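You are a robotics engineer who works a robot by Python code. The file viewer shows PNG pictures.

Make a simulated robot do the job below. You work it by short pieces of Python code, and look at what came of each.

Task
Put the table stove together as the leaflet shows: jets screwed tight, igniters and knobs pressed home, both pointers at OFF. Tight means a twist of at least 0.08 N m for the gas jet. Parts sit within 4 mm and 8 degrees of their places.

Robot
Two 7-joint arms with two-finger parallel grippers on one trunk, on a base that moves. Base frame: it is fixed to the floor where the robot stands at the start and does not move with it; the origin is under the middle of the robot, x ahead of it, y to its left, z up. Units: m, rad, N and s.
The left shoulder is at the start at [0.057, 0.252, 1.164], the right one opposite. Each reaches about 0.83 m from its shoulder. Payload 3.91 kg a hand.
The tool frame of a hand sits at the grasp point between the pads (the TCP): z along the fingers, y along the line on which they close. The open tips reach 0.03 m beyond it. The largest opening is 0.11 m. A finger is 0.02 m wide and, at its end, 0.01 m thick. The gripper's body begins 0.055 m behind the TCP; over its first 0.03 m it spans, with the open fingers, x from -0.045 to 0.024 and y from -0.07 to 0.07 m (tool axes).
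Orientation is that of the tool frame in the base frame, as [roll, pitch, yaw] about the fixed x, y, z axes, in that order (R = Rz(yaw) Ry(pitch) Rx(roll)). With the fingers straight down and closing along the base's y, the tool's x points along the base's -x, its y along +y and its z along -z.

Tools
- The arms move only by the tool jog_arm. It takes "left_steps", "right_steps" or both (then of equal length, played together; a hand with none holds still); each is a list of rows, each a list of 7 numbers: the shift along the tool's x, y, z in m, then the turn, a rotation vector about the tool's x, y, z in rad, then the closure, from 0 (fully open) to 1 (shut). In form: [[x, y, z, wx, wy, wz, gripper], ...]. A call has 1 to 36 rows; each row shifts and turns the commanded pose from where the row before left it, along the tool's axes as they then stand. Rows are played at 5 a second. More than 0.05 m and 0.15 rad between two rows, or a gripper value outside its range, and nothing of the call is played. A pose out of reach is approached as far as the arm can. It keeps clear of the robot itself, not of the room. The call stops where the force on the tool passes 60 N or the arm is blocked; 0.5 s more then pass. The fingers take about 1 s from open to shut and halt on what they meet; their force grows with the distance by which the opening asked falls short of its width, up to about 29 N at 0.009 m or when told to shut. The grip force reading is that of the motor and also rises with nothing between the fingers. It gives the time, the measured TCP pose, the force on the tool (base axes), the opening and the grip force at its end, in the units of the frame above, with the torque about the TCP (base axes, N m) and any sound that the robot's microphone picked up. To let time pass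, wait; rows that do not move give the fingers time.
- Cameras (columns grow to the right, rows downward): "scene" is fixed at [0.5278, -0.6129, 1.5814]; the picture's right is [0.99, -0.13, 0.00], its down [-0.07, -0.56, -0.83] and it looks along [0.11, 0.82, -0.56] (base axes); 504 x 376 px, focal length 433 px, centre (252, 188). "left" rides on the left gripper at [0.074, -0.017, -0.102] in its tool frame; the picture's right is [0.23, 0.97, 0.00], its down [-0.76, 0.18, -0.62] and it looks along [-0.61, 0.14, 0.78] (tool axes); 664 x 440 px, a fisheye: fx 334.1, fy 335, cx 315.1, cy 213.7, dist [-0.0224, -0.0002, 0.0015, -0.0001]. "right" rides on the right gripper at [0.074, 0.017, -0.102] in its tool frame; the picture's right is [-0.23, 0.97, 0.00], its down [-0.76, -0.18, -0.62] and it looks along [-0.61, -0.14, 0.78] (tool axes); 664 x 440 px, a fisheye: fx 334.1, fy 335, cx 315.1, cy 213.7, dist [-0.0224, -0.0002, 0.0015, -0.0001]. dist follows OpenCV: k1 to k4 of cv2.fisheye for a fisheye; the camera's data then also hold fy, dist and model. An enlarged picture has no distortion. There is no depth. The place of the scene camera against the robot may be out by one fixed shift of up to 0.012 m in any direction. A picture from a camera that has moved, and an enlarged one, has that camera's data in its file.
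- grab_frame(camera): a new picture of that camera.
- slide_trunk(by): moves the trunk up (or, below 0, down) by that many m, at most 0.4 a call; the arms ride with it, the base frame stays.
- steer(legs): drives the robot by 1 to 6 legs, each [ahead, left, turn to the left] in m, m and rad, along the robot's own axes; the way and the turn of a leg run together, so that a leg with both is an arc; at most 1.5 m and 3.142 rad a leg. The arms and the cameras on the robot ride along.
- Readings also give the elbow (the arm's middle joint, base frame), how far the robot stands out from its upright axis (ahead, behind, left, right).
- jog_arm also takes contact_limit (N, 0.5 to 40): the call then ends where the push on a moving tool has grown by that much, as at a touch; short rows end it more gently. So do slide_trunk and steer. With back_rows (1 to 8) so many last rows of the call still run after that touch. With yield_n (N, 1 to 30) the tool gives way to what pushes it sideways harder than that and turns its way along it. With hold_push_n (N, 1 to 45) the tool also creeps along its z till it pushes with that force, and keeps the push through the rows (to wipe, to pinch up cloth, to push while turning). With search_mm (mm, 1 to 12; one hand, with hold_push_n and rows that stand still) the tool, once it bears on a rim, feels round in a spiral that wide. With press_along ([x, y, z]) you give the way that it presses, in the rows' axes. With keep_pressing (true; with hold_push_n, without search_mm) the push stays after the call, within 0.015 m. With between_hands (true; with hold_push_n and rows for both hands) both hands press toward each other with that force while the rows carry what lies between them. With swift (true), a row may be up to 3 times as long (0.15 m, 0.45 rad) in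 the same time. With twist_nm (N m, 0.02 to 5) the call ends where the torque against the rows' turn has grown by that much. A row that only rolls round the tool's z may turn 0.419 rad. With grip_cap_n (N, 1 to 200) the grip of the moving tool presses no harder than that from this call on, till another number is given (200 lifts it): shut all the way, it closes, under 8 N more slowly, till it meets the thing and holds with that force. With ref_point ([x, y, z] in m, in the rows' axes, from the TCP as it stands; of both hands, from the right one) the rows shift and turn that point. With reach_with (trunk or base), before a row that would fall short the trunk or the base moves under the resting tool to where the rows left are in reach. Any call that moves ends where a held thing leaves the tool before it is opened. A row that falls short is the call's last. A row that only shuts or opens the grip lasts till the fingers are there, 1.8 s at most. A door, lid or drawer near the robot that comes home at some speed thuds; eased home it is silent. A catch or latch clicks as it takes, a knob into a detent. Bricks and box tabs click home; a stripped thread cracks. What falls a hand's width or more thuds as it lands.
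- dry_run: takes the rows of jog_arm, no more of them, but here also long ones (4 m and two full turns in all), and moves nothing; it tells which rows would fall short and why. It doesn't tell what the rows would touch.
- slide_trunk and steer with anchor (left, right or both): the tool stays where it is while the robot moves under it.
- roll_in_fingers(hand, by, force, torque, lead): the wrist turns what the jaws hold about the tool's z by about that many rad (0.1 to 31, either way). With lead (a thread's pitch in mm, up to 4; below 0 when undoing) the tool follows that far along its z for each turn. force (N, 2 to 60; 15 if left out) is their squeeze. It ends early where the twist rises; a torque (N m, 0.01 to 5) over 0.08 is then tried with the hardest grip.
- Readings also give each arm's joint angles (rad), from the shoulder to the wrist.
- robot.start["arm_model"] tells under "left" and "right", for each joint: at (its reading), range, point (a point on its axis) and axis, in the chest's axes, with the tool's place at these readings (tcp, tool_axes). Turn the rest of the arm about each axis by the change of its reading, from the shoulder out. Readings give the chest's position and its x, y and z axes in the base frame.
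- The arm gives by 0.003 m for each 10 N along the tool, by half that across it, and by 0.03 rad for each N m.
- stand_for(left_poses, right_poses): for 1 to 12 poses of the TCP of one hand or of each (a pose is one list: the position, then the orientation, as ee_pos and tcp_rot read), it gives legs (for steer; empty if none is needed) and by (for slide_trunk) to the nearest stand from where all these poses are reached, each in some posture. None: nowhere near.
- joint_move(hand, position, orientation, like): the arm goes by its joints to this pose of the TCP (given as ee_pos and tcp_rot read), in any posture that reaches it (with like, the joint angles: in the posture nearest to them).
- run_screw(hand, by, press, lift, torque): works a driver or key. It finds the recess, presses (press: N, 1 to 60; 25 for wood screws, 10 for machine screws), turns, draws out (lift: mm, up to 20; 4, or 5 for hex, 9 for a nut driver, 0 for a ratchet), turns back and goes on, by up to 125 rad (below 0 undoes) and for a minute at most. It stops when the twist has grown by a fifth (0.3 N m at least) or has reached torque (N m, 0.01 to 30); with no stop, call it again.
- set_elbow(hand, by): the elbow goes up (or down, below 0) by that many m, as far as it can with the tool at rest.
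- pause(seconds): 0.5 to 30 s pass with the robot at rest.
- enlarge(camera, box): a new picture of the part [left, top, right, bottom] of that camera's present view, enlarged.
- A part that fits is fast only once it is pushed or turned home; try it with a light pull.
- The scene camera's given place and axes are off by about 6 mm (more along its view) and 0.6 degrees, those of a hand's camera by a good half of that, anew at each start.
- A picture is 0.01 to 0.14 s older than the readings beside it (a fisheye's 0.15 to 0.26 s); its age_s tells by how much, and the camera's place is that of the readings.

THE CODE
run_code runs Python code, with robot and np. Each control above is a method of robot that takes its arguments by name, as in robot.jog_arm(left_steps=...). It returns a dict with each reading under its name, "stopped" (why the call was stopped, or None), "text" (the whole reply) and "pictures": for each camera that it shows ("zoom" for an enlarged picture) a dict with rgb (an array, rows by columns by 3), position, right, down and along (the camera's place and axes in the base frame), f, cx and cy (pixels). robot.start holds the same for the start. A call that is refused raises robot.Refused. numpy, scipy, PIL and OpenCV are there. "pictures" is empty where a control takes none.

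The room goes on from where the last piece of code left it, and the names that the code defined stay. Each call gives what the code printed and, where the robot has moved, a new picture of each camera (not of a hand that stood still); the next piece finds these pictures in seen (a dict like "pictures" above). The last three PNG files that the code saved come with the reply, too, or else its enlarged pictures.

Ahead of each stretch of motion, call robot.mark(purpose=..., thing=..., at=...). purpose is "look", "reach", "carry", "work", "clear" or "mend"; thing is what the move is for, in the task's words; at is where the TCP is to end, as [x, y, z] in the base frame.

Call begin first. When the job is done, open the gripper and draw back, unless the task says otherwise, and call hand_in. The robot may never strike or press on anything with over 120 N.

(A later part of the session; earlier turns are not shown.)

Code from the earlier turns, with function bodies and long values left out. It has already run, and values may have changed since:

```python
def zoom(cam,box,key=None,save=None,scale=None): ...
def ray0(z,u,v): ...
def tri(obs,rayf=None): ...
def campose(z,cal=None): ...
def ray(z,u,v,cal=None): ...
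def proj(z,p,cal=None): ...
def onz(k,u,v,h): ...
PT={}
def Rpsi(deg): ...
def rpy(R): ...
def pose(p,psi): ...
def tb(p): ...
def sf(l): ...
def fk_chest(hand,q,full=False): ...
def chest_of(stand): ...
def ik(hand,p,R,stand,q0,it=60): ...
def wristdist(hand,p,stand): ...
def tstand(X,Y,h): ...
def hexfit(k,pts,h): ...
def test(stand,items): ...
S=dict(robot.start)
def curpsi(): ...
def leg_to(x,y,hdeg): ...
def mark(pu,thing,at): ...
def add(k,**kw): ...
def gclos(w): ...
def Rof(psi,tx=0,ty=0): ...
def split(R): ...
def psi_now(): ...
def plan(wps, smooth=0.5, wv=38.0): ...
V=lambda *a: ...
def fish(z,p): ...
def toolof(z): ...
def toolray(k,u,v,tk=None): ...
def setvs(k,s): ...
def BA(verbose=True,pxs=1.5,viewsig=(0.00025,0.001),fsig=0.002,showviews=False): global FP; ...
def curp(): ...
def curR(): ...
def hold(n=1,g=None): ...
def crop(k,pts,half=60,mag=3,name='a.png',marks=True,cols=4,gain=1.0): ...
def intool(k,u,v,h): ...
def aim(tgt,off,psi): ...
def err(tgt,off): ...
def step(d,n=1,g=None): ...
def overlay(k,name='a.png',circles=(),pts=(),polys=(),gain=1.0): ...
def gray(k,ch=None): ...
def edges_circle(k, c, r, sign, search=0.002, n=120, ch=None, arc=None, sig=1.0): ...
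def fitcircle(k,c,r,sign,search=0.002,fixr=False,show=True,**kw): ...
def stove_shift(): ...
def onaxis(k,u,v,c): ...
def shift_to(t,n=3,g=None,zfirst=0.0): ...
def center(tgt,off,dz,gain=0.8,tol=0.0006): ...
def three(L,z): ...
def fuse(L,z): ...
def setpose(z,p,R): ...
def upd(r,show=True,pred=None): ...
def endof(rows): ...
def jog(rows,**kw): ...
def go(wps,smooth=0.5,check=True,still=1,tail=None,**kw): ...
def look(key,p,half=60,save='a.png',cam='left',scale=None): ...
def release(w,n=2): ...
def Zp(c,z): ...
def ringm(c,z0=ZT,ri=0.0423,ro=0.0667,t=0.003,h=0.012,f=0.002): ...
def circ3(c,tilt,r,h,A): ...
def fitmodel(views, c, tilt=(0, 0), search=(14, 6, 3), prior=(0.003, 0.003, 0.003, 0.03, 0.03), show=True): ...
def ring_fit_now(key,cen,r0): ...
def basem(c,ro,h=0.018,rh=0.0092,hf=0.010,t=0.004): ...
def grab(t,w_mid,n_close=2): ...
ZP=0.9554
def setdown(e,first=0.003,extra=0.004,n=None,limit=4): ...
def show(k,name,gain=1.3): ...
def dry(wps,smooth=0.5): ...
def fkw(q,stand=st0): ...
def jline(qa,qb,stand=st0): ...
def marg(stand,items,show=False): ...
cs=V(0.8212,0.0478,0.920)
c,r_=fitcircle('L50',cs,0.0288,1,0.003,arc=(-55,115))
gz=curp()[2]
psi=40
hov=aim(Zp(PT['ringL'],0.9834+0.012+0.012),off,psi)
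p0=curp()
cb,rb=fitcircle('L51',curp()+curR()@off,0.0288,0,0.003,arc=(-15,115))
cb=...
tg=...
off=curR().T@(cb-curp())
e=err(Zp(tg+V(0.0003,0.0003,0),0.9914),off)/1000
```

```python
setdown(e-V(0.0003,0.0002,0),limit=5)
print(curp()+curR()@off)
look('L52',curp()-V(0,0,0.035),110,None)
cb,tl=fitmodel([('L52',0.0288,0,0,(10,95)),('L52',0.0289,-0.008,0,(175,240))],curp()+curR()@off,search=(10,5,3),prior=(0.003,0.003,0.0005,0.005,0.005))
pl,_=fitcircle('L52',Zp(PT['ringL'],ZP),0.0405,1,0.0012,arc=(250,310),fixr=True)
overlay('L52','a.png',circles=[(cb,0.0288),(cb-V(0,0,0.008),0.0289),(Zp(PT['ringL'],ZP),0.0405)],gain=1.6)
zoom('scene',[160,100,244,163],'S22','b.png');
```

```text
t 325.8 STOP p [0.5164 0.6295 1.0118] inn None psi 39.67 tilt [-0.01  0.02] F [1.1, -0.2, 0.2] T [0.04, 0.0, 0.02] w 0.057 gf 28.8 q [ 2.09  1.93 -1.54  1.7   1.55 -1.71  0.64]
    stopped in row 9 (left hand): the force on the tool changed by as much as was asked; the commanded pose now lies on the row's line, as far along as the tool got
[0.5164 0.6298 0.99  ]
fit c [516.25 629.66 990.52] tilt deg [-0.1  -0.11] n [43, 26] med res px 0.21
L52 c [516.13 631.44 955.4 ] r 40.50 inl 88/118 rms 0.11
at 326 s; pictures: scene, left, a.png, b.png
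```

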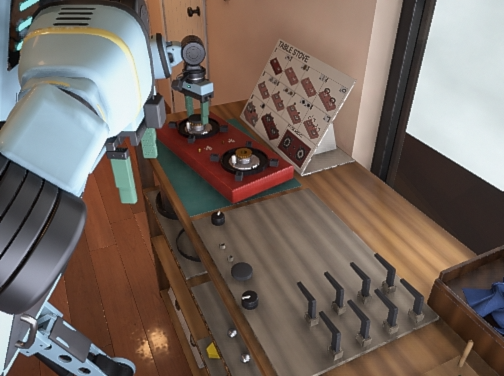

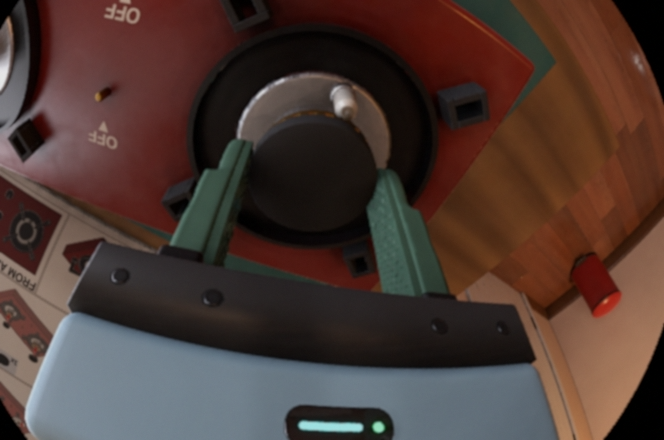

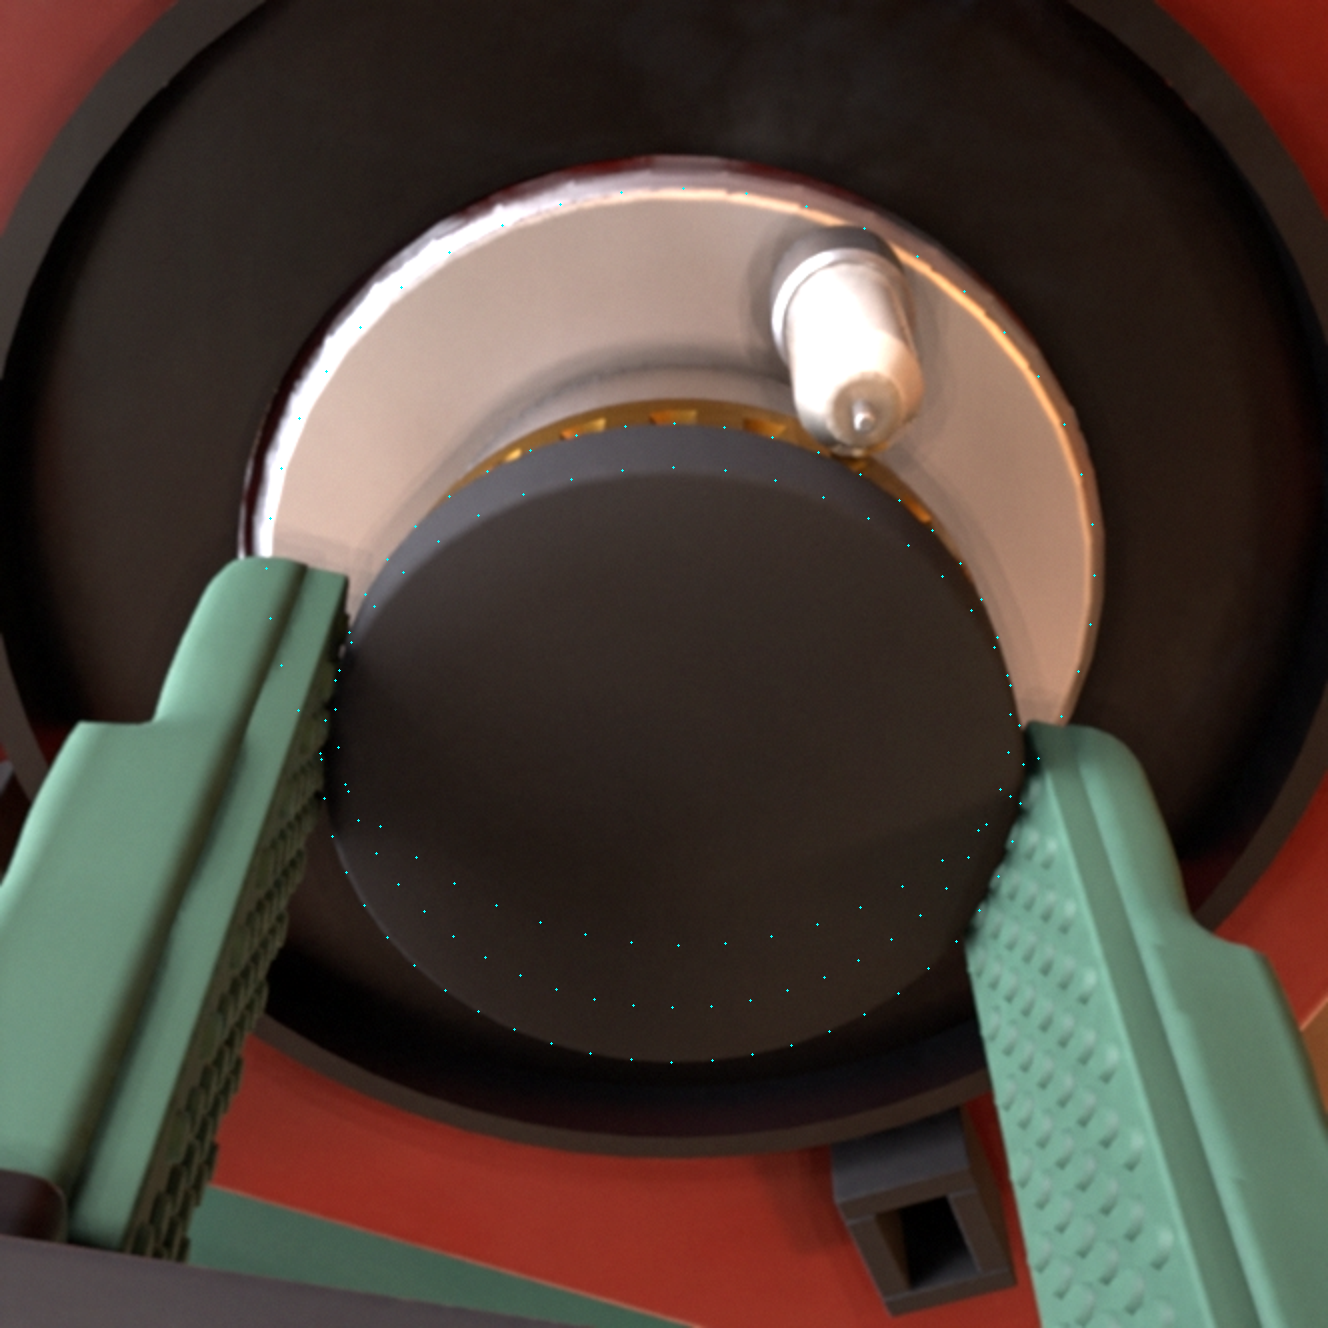

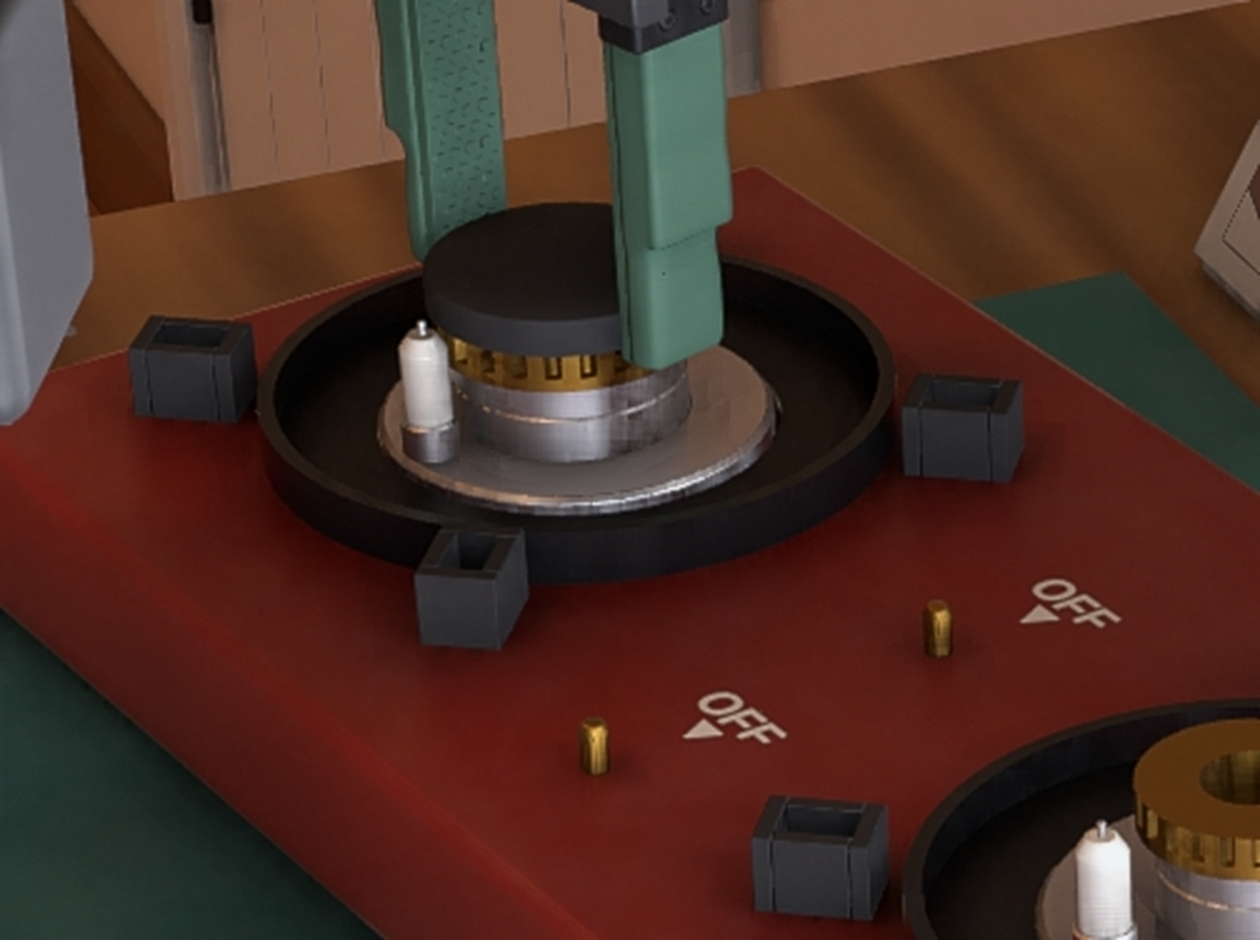

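```python
print('holder',onz('L44d',1095,695,0.915))
mark('clear','large burner cap',curp()+V(0,0,0.05))
release(0.068,2)
cs=V(0.591,0.030,0.920)
p0=curp()
mark('reach','small burner cap',Zp(cs,0.942))
go([dict(p=Zp(p0,1.055),v=0.12),dict(p=V(0.56,0.50,1.065),psi=43),dict(p=V(0.60,0.27,1.06),psi=48,w=0.058),dict(p=V(0.593,0.07,1.02),psi=52),dict(p=Zp(cs,0.995)),dict(p=Zp(cs,0.968),v=0.12)],still=3)
look('L53',cs,110,None)
c,r_=fitcircle('L53',cs,0.0227,1,0.003,arc=(-25,150))
overlay('L53','a.png',circles=[(c,r_),(c-V(0,0,0.008),r_)],gain=1.6)
print(curR().T@(c-curp()))
zoom('scene',[160,100,244,163],'S23','b.png');
```

```text
holder [0.5696 0.0762 0.915 ]
t 326.6  p [0.5163 0.6294 1.0118] inn [-0.2 -0.2 -0.1] psi 39.63 tilt [-0. -0.] F [-0.1, -0.2, -0.9] T [0.02, 0.03, 0.0] w 0.0675 gf 0.0 q [ 2.09  1.93 -1.54  1.7   1.55 -1.71  0.64]
t 331.5  p [0.5928 0.0306 0.9659] inn [ 1.9  0.6 -2.1] psi 52.32 tilt [0.1  0.06] F [0.3, -0.1, 0.1] T [0.02, 0.0, 0.02] w 0.0581 gf 0.1 q [ 1.97  0.53 -1.58  1.92  1.55 -1.56  2.49]
L53 c [590.14  31.03 920.  ] r 22.76 inl 120/120 rms 0.03
[0.0014 0.0023 0.0459]
at 332 s; pictures: scene, left, a.png, b.png
```

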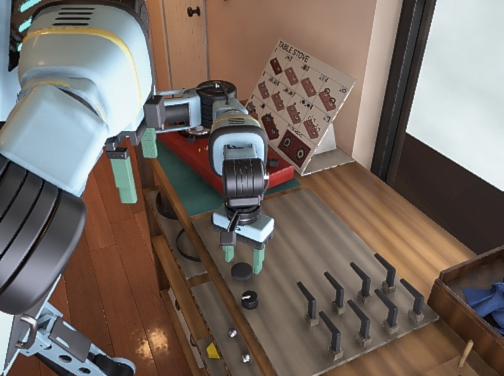

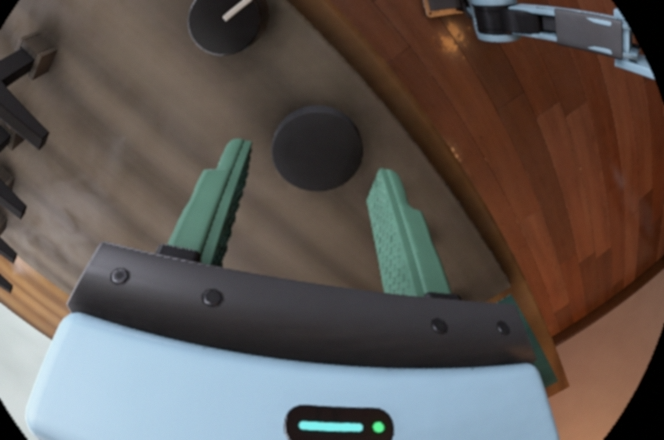

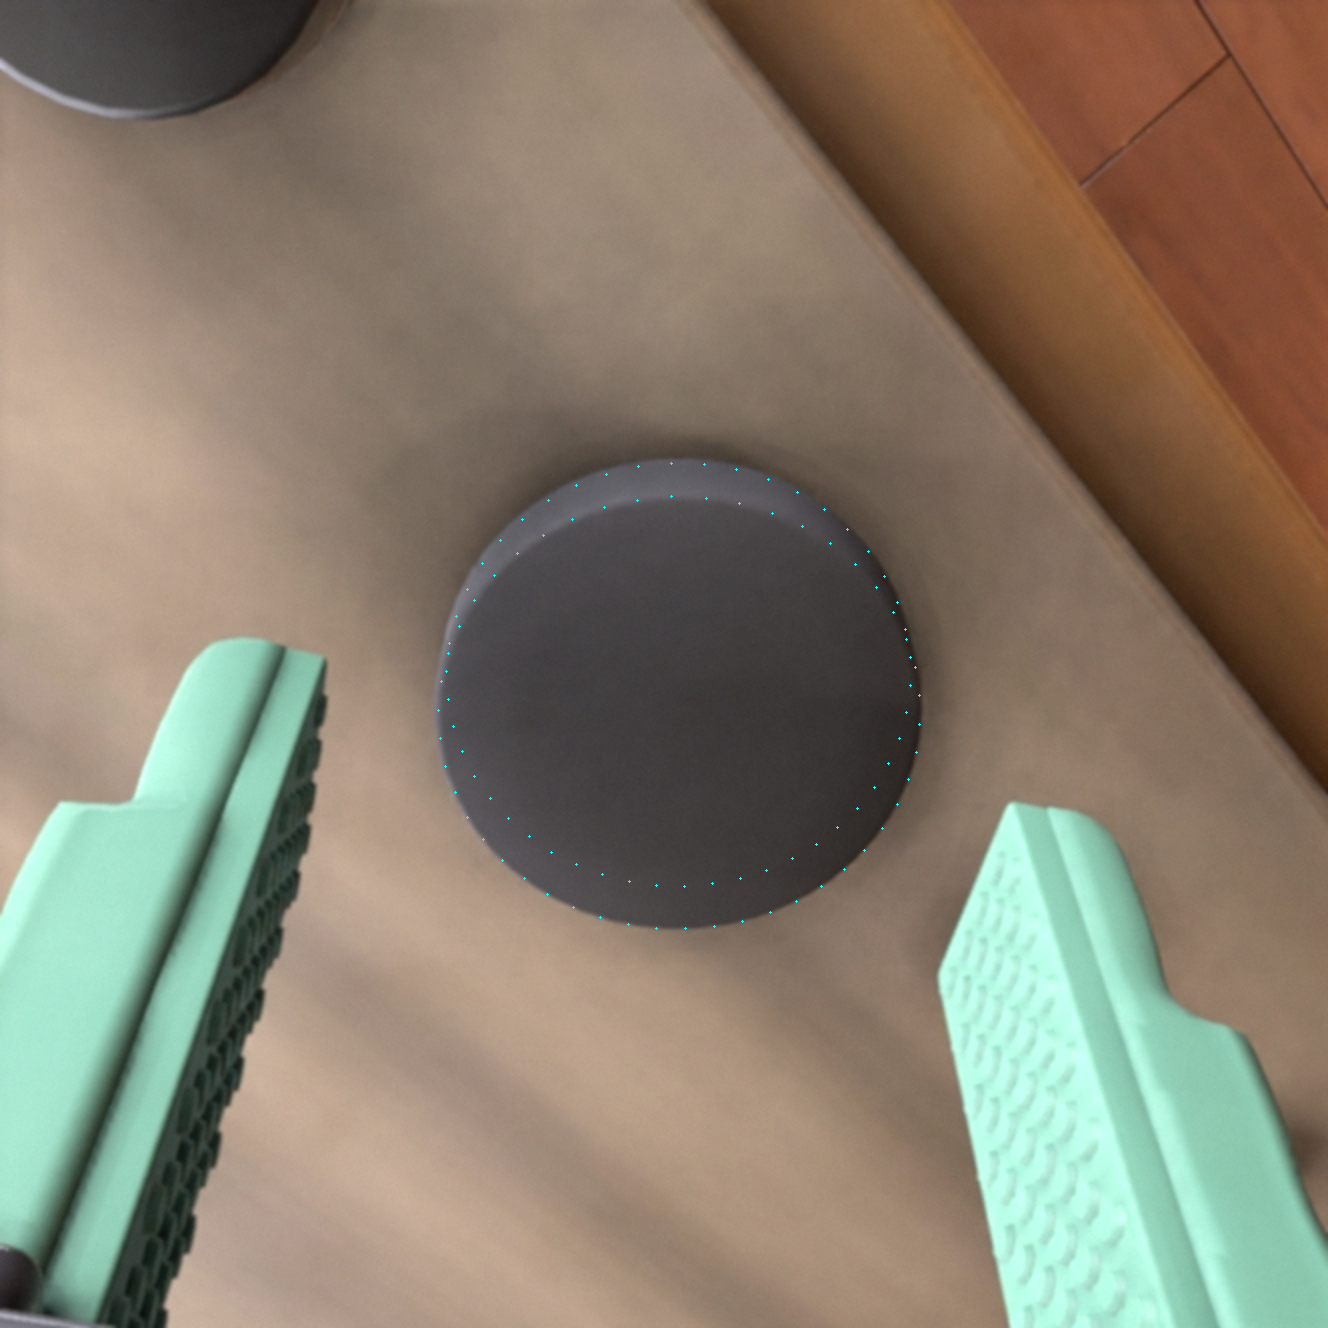

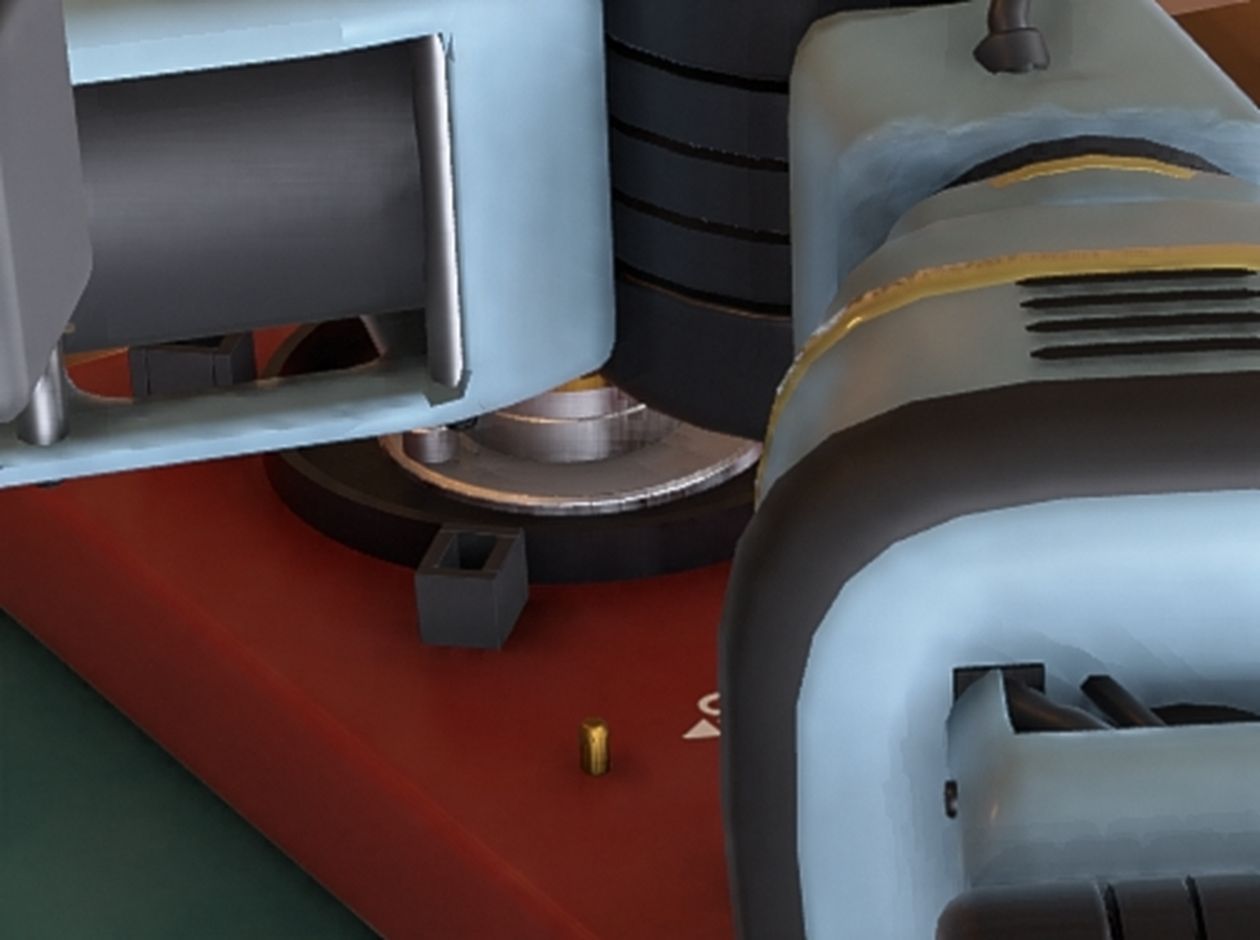

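```python
look('L53k',V(0.596,-0.049,0.928),50,None)
grab(Zp(c,0.9420)-curR()@V(0,0.0003,0),0.051)
print('elbow',S['left_elbow'])
gz=curp()[2]; off=V(0,0.0003,gz-0.9198)
psi=35
cS=V(0.6379,0.4132,0.9832)
hov=aim(Zp(cS,0.9834+0.012+0.011),off,psi)
mark('carry','small burner cap',aim(Zp(cS,0.991),off,psi))
p0=curp()
go([dict(p=p0+V(0,0,0.012),v=0.05),dict(p=p0+V(0.002,0.01,0.06)),dict(p=V(0.615,0.22,1.06),psi=43),dict(p=Zp(hov,1.058),psi=psi),dict(p=hov,v=0.1)],still=3)
look('L54',curp()-V(0,0,0.04),100,None)
cb,tl=fitmodel([('L54',0.0228,0,0,(0,95)),('L54',0.0229,-0.008,0,(170,285))],curp()+curR()@off,search=(20,8,3),prior=(0.003,0.003,0.0005,0.005,0.005))
tg,_=fitmodel([('L54',0.0218,0,0,(160,295))],cS,search=(14,6,3),prior=(0.003,0.003,0.0002,0.002,0.002))
overlay('L54','a.png',circles=[(cb,0.0228),(cb-V(0,0,0.008),0.0229),(tg,0.0218),(Zp(PT['ringS'],ZP),0.0405)],gain=1.6)
off=curR().T@(cb-curp());print(off)
e=err(Zp(tg,0.9905),off)/1000
```

```text
t 333.6  p [0.5905 0.03   0.9424] inn [ 0.1 -1.3  0.5] psi 52.33 tilt [0.12 0.1 ] F [0.5, 0.2, 0.6] T [-0.02, 0.02, 0.02] w 0.0446 gf 28.6 q [ 1.92  0.52 -1.61  1.93  1.5  -1.53  2.5 ]
elbow [0.5633, 0.3334, 1.1487]
t 337.5  p [0.6385 0.4135 1.0298] inn [0.4 0.6 0.8] psi 35.10 tilt [0.23 0.03] F [0.2, -1.2, -1.3] T [0.01, -0.01, -0.01] w 0.0446 gf 29.1 q [ 1.98  1.44 -1.4   1.86  1.61 -1.73  1.22]
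fit c [ 638.35  413.81 1007.99] tilt deg [-0.23 -0.26] n [48, 51] med res px 0.22
fit c [637.05 412.96 983.28] tilt deg [-0.01  0.01] n [55] med res px 0.39
[0.     0.0002 0.0218]
part-target mm [ 1.3   0.85 17.49]
at 338 s; pictures: scene, left, a.png
```

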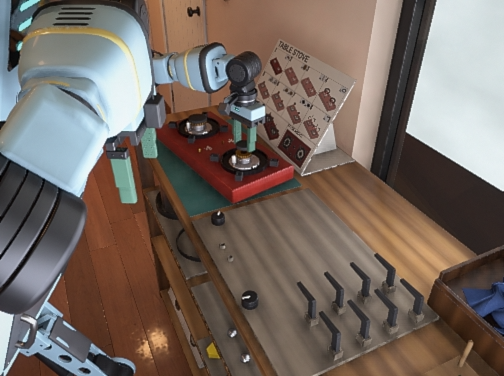

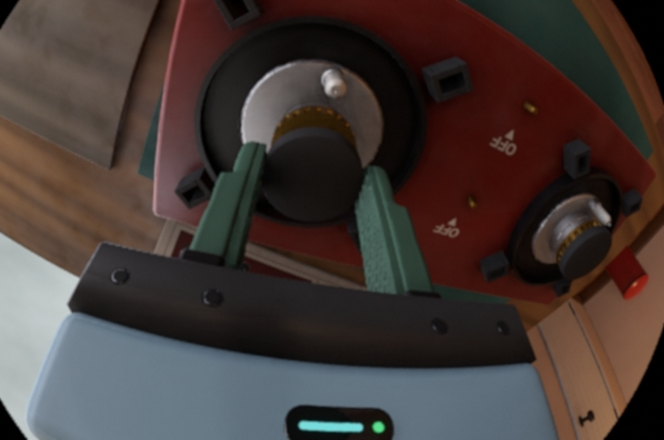

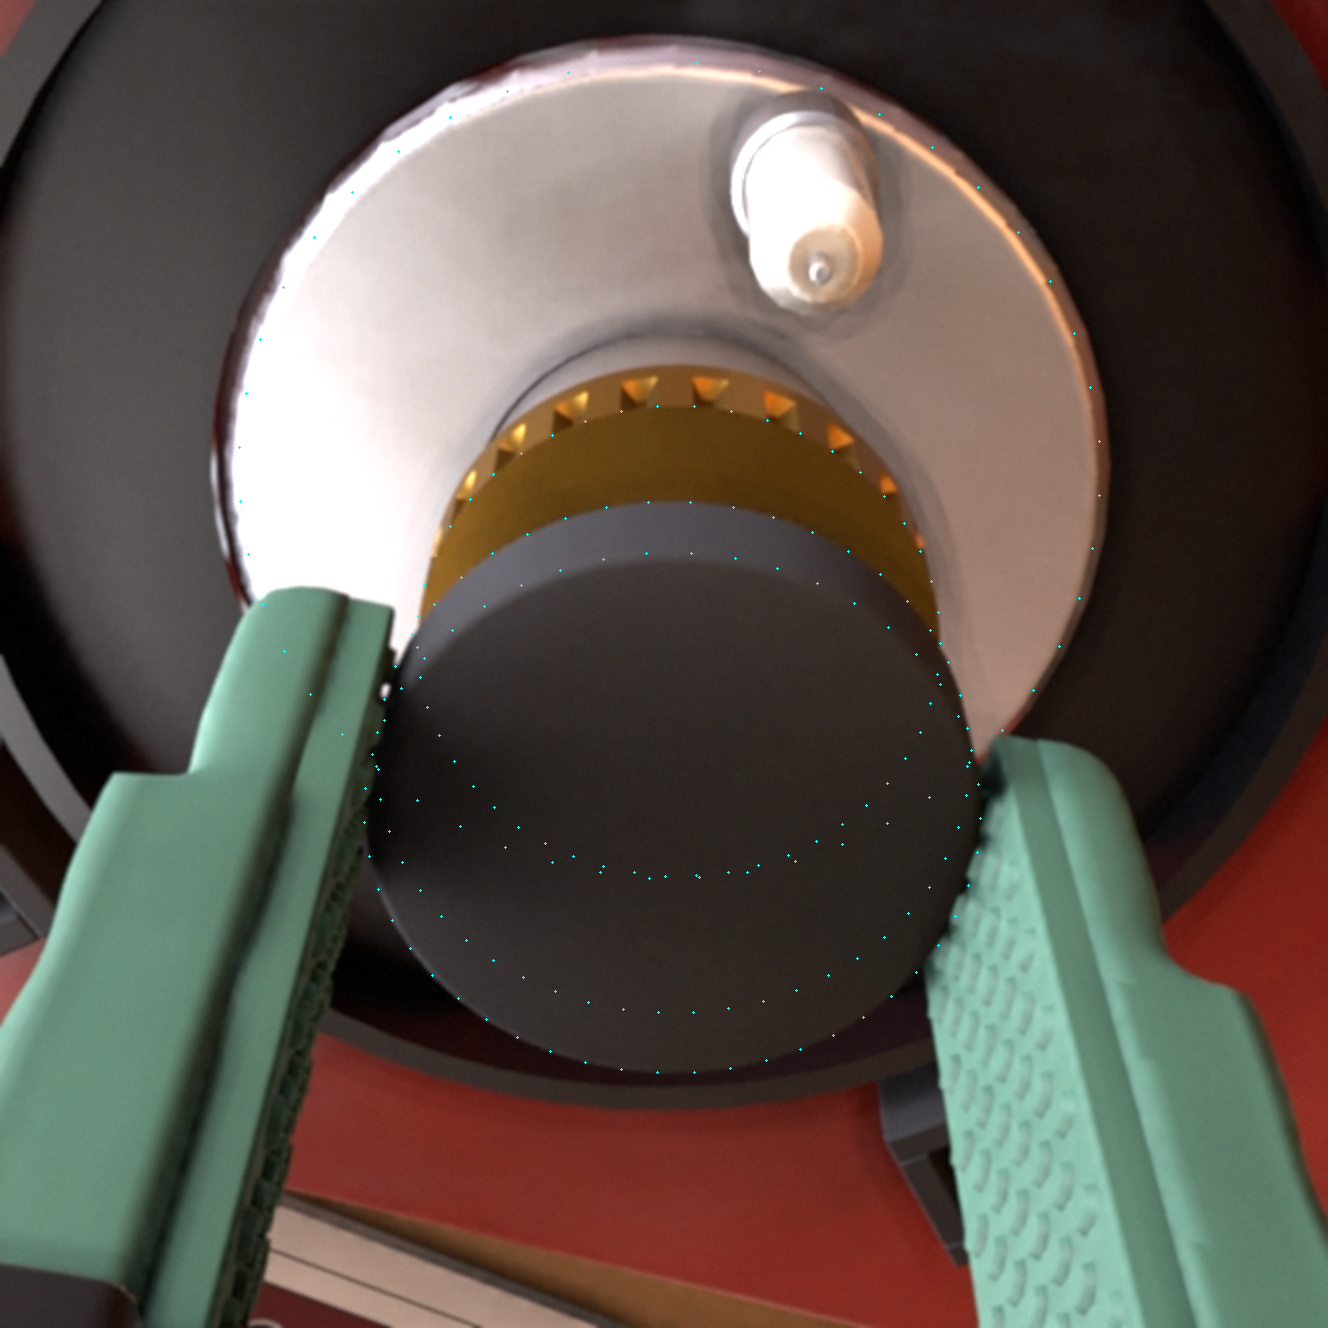

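```python
setdown(e-V(0.0005,0.0002,0),limit=5)
print(curp()+curR()@off)
look('L55',curp()-V(0,0,0.035),100,None)
cb,tl=fitmodel([('L55',0.0228,0,0,(0,95)),('L55',0.0229,-0.008,0,(170,285))],curp()+curR()@off,search=(10,5,3),prior=(0.003,0.003,0.0005,0.005,0.005))
overlay('L55','a.png',circles=[(cb,0.0228),(cb-V(0,0,0.008),0.0229),(Zp(PT['ringS'],ZP),0.0405)],gain=1.6)
zoom('scene',[205,130,289,193],'S24','b.png');
```

```text
t 339.8 STOP p [0.6369 0.4141 1.0116] inn None psi 35.11 tilt [0.29 0.05] F [0.3, -1.3, -0.4] T [-0.02, 0.02, 0.01] w 0.0446 gf 28.9 q [ 1.94  1.45 -1.42  1.87  1.6  -1.68  1.22]
    stopped in row 9 (left hand): the force on the tool changed by as much as was asked; the commanded pose now lies on the row's line, as far along as the tool got
[0.6368 0.4144 0.9898]
fit c [636.79 414.43 989.82] tilt deg [-0.4  -0.42] n [48, 39] med res px 0.36
at 340 s; pictures: scene, left, a.png, b.png
```

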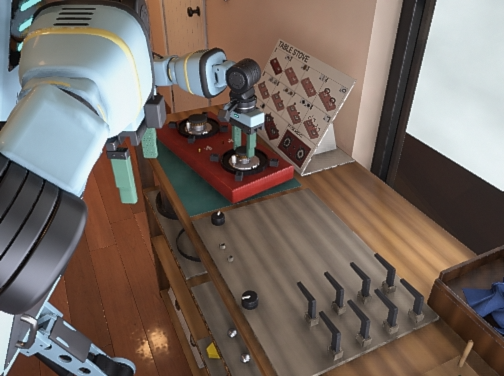

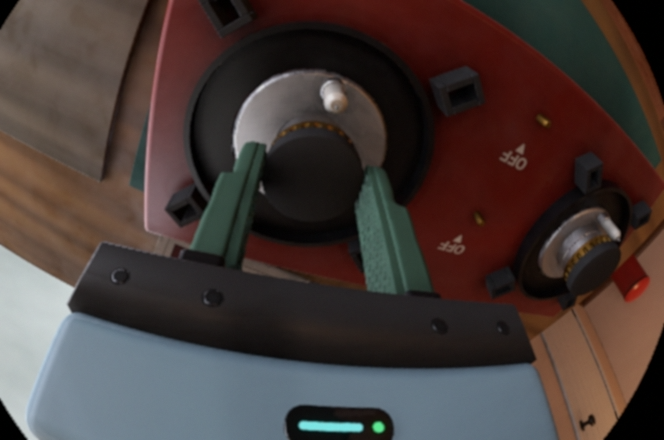

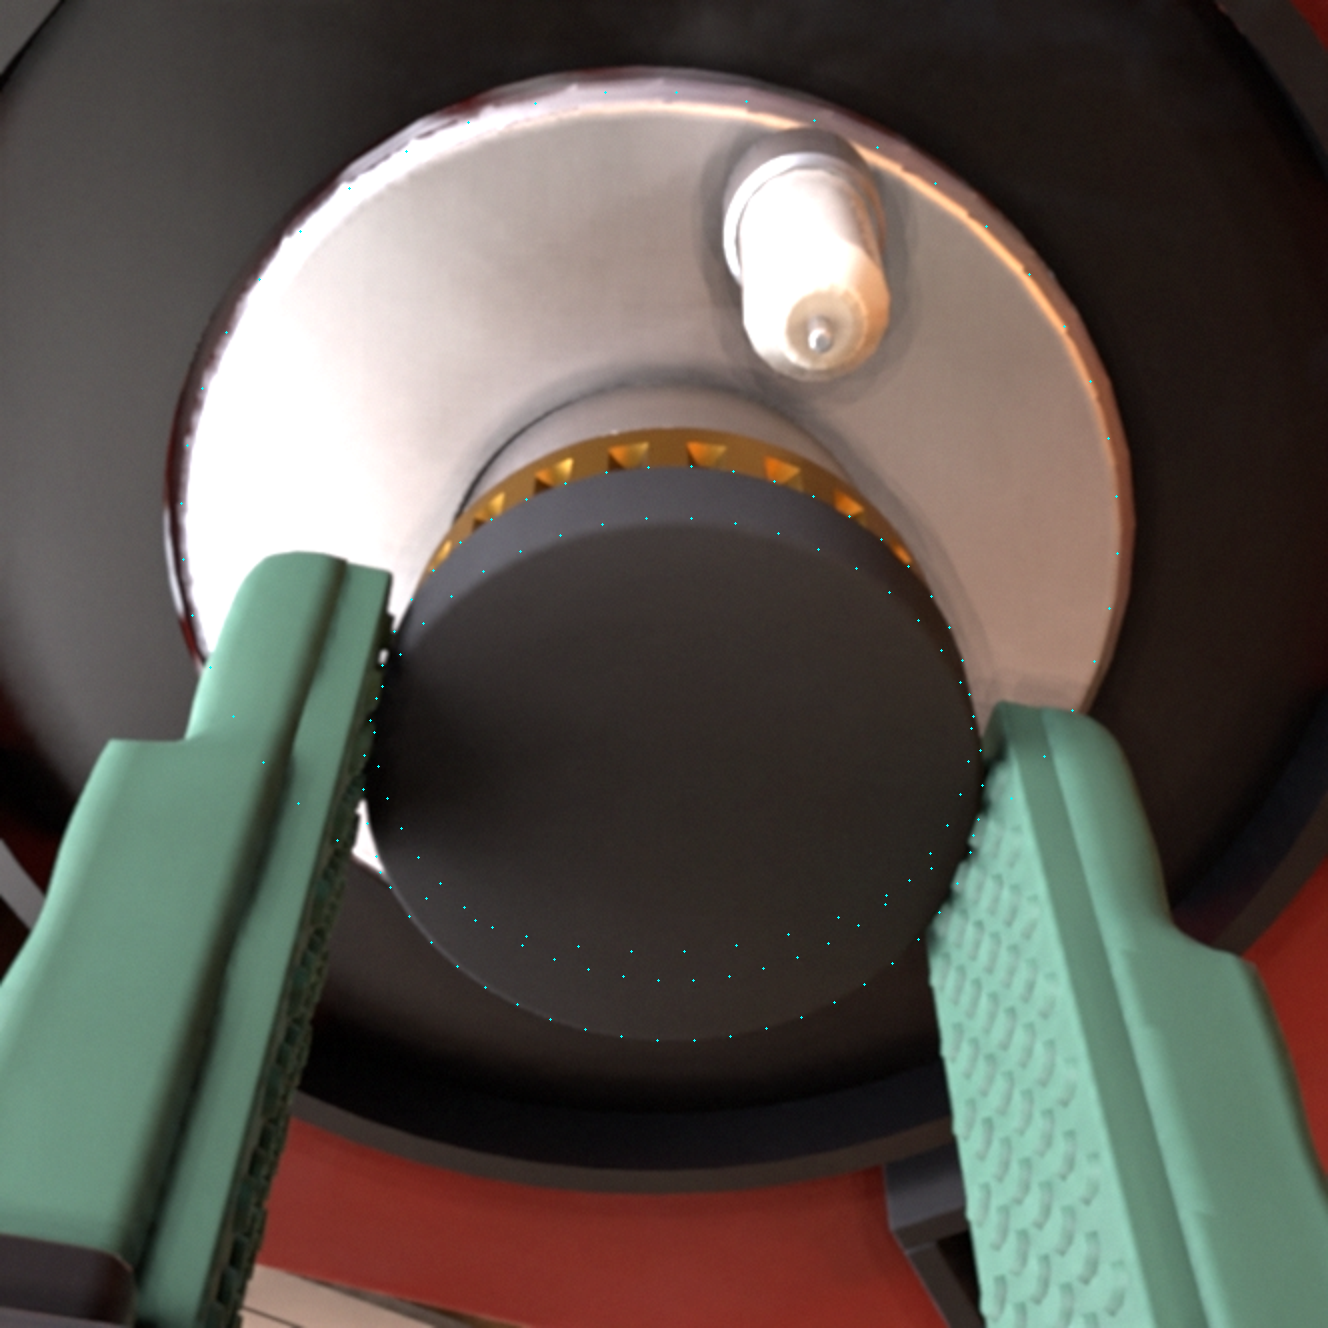

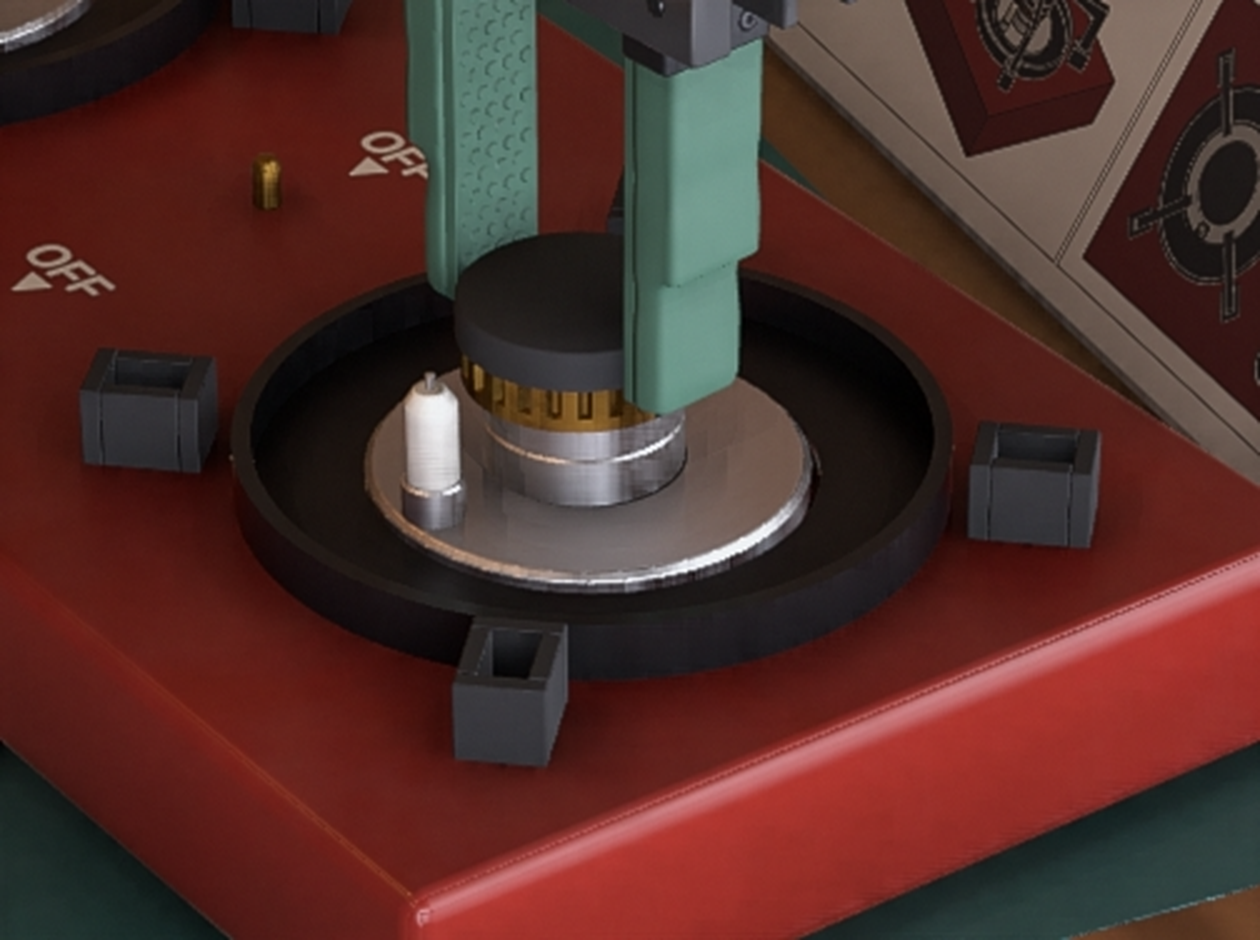

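```python
mark('clear','small burner cap',curp()+V(0,0,0.05))
release(0.056,2)
zoom('scene',[290,240,440,365],'S25','a.png')
zoom('scene',[262,110,330,178],'S26','b.png')
show('L50s','c.png',1.6)
```

```text
t 340.6  p [0.6368 0.4138 1.0117] inn [-0.1 -0.5  0.1] psi 34.63 tilt [0.3  0.04] F [0.3, -0.5, -0.3] T [0.02, 0.02, 0.04] w 0.0556 gf 0.0 q [ 1.94  1.45 -1.42  1.87  1.6  -1.68  1.21]
at 341 s; pictures: scene, left, a.png, b.png, c.png
```

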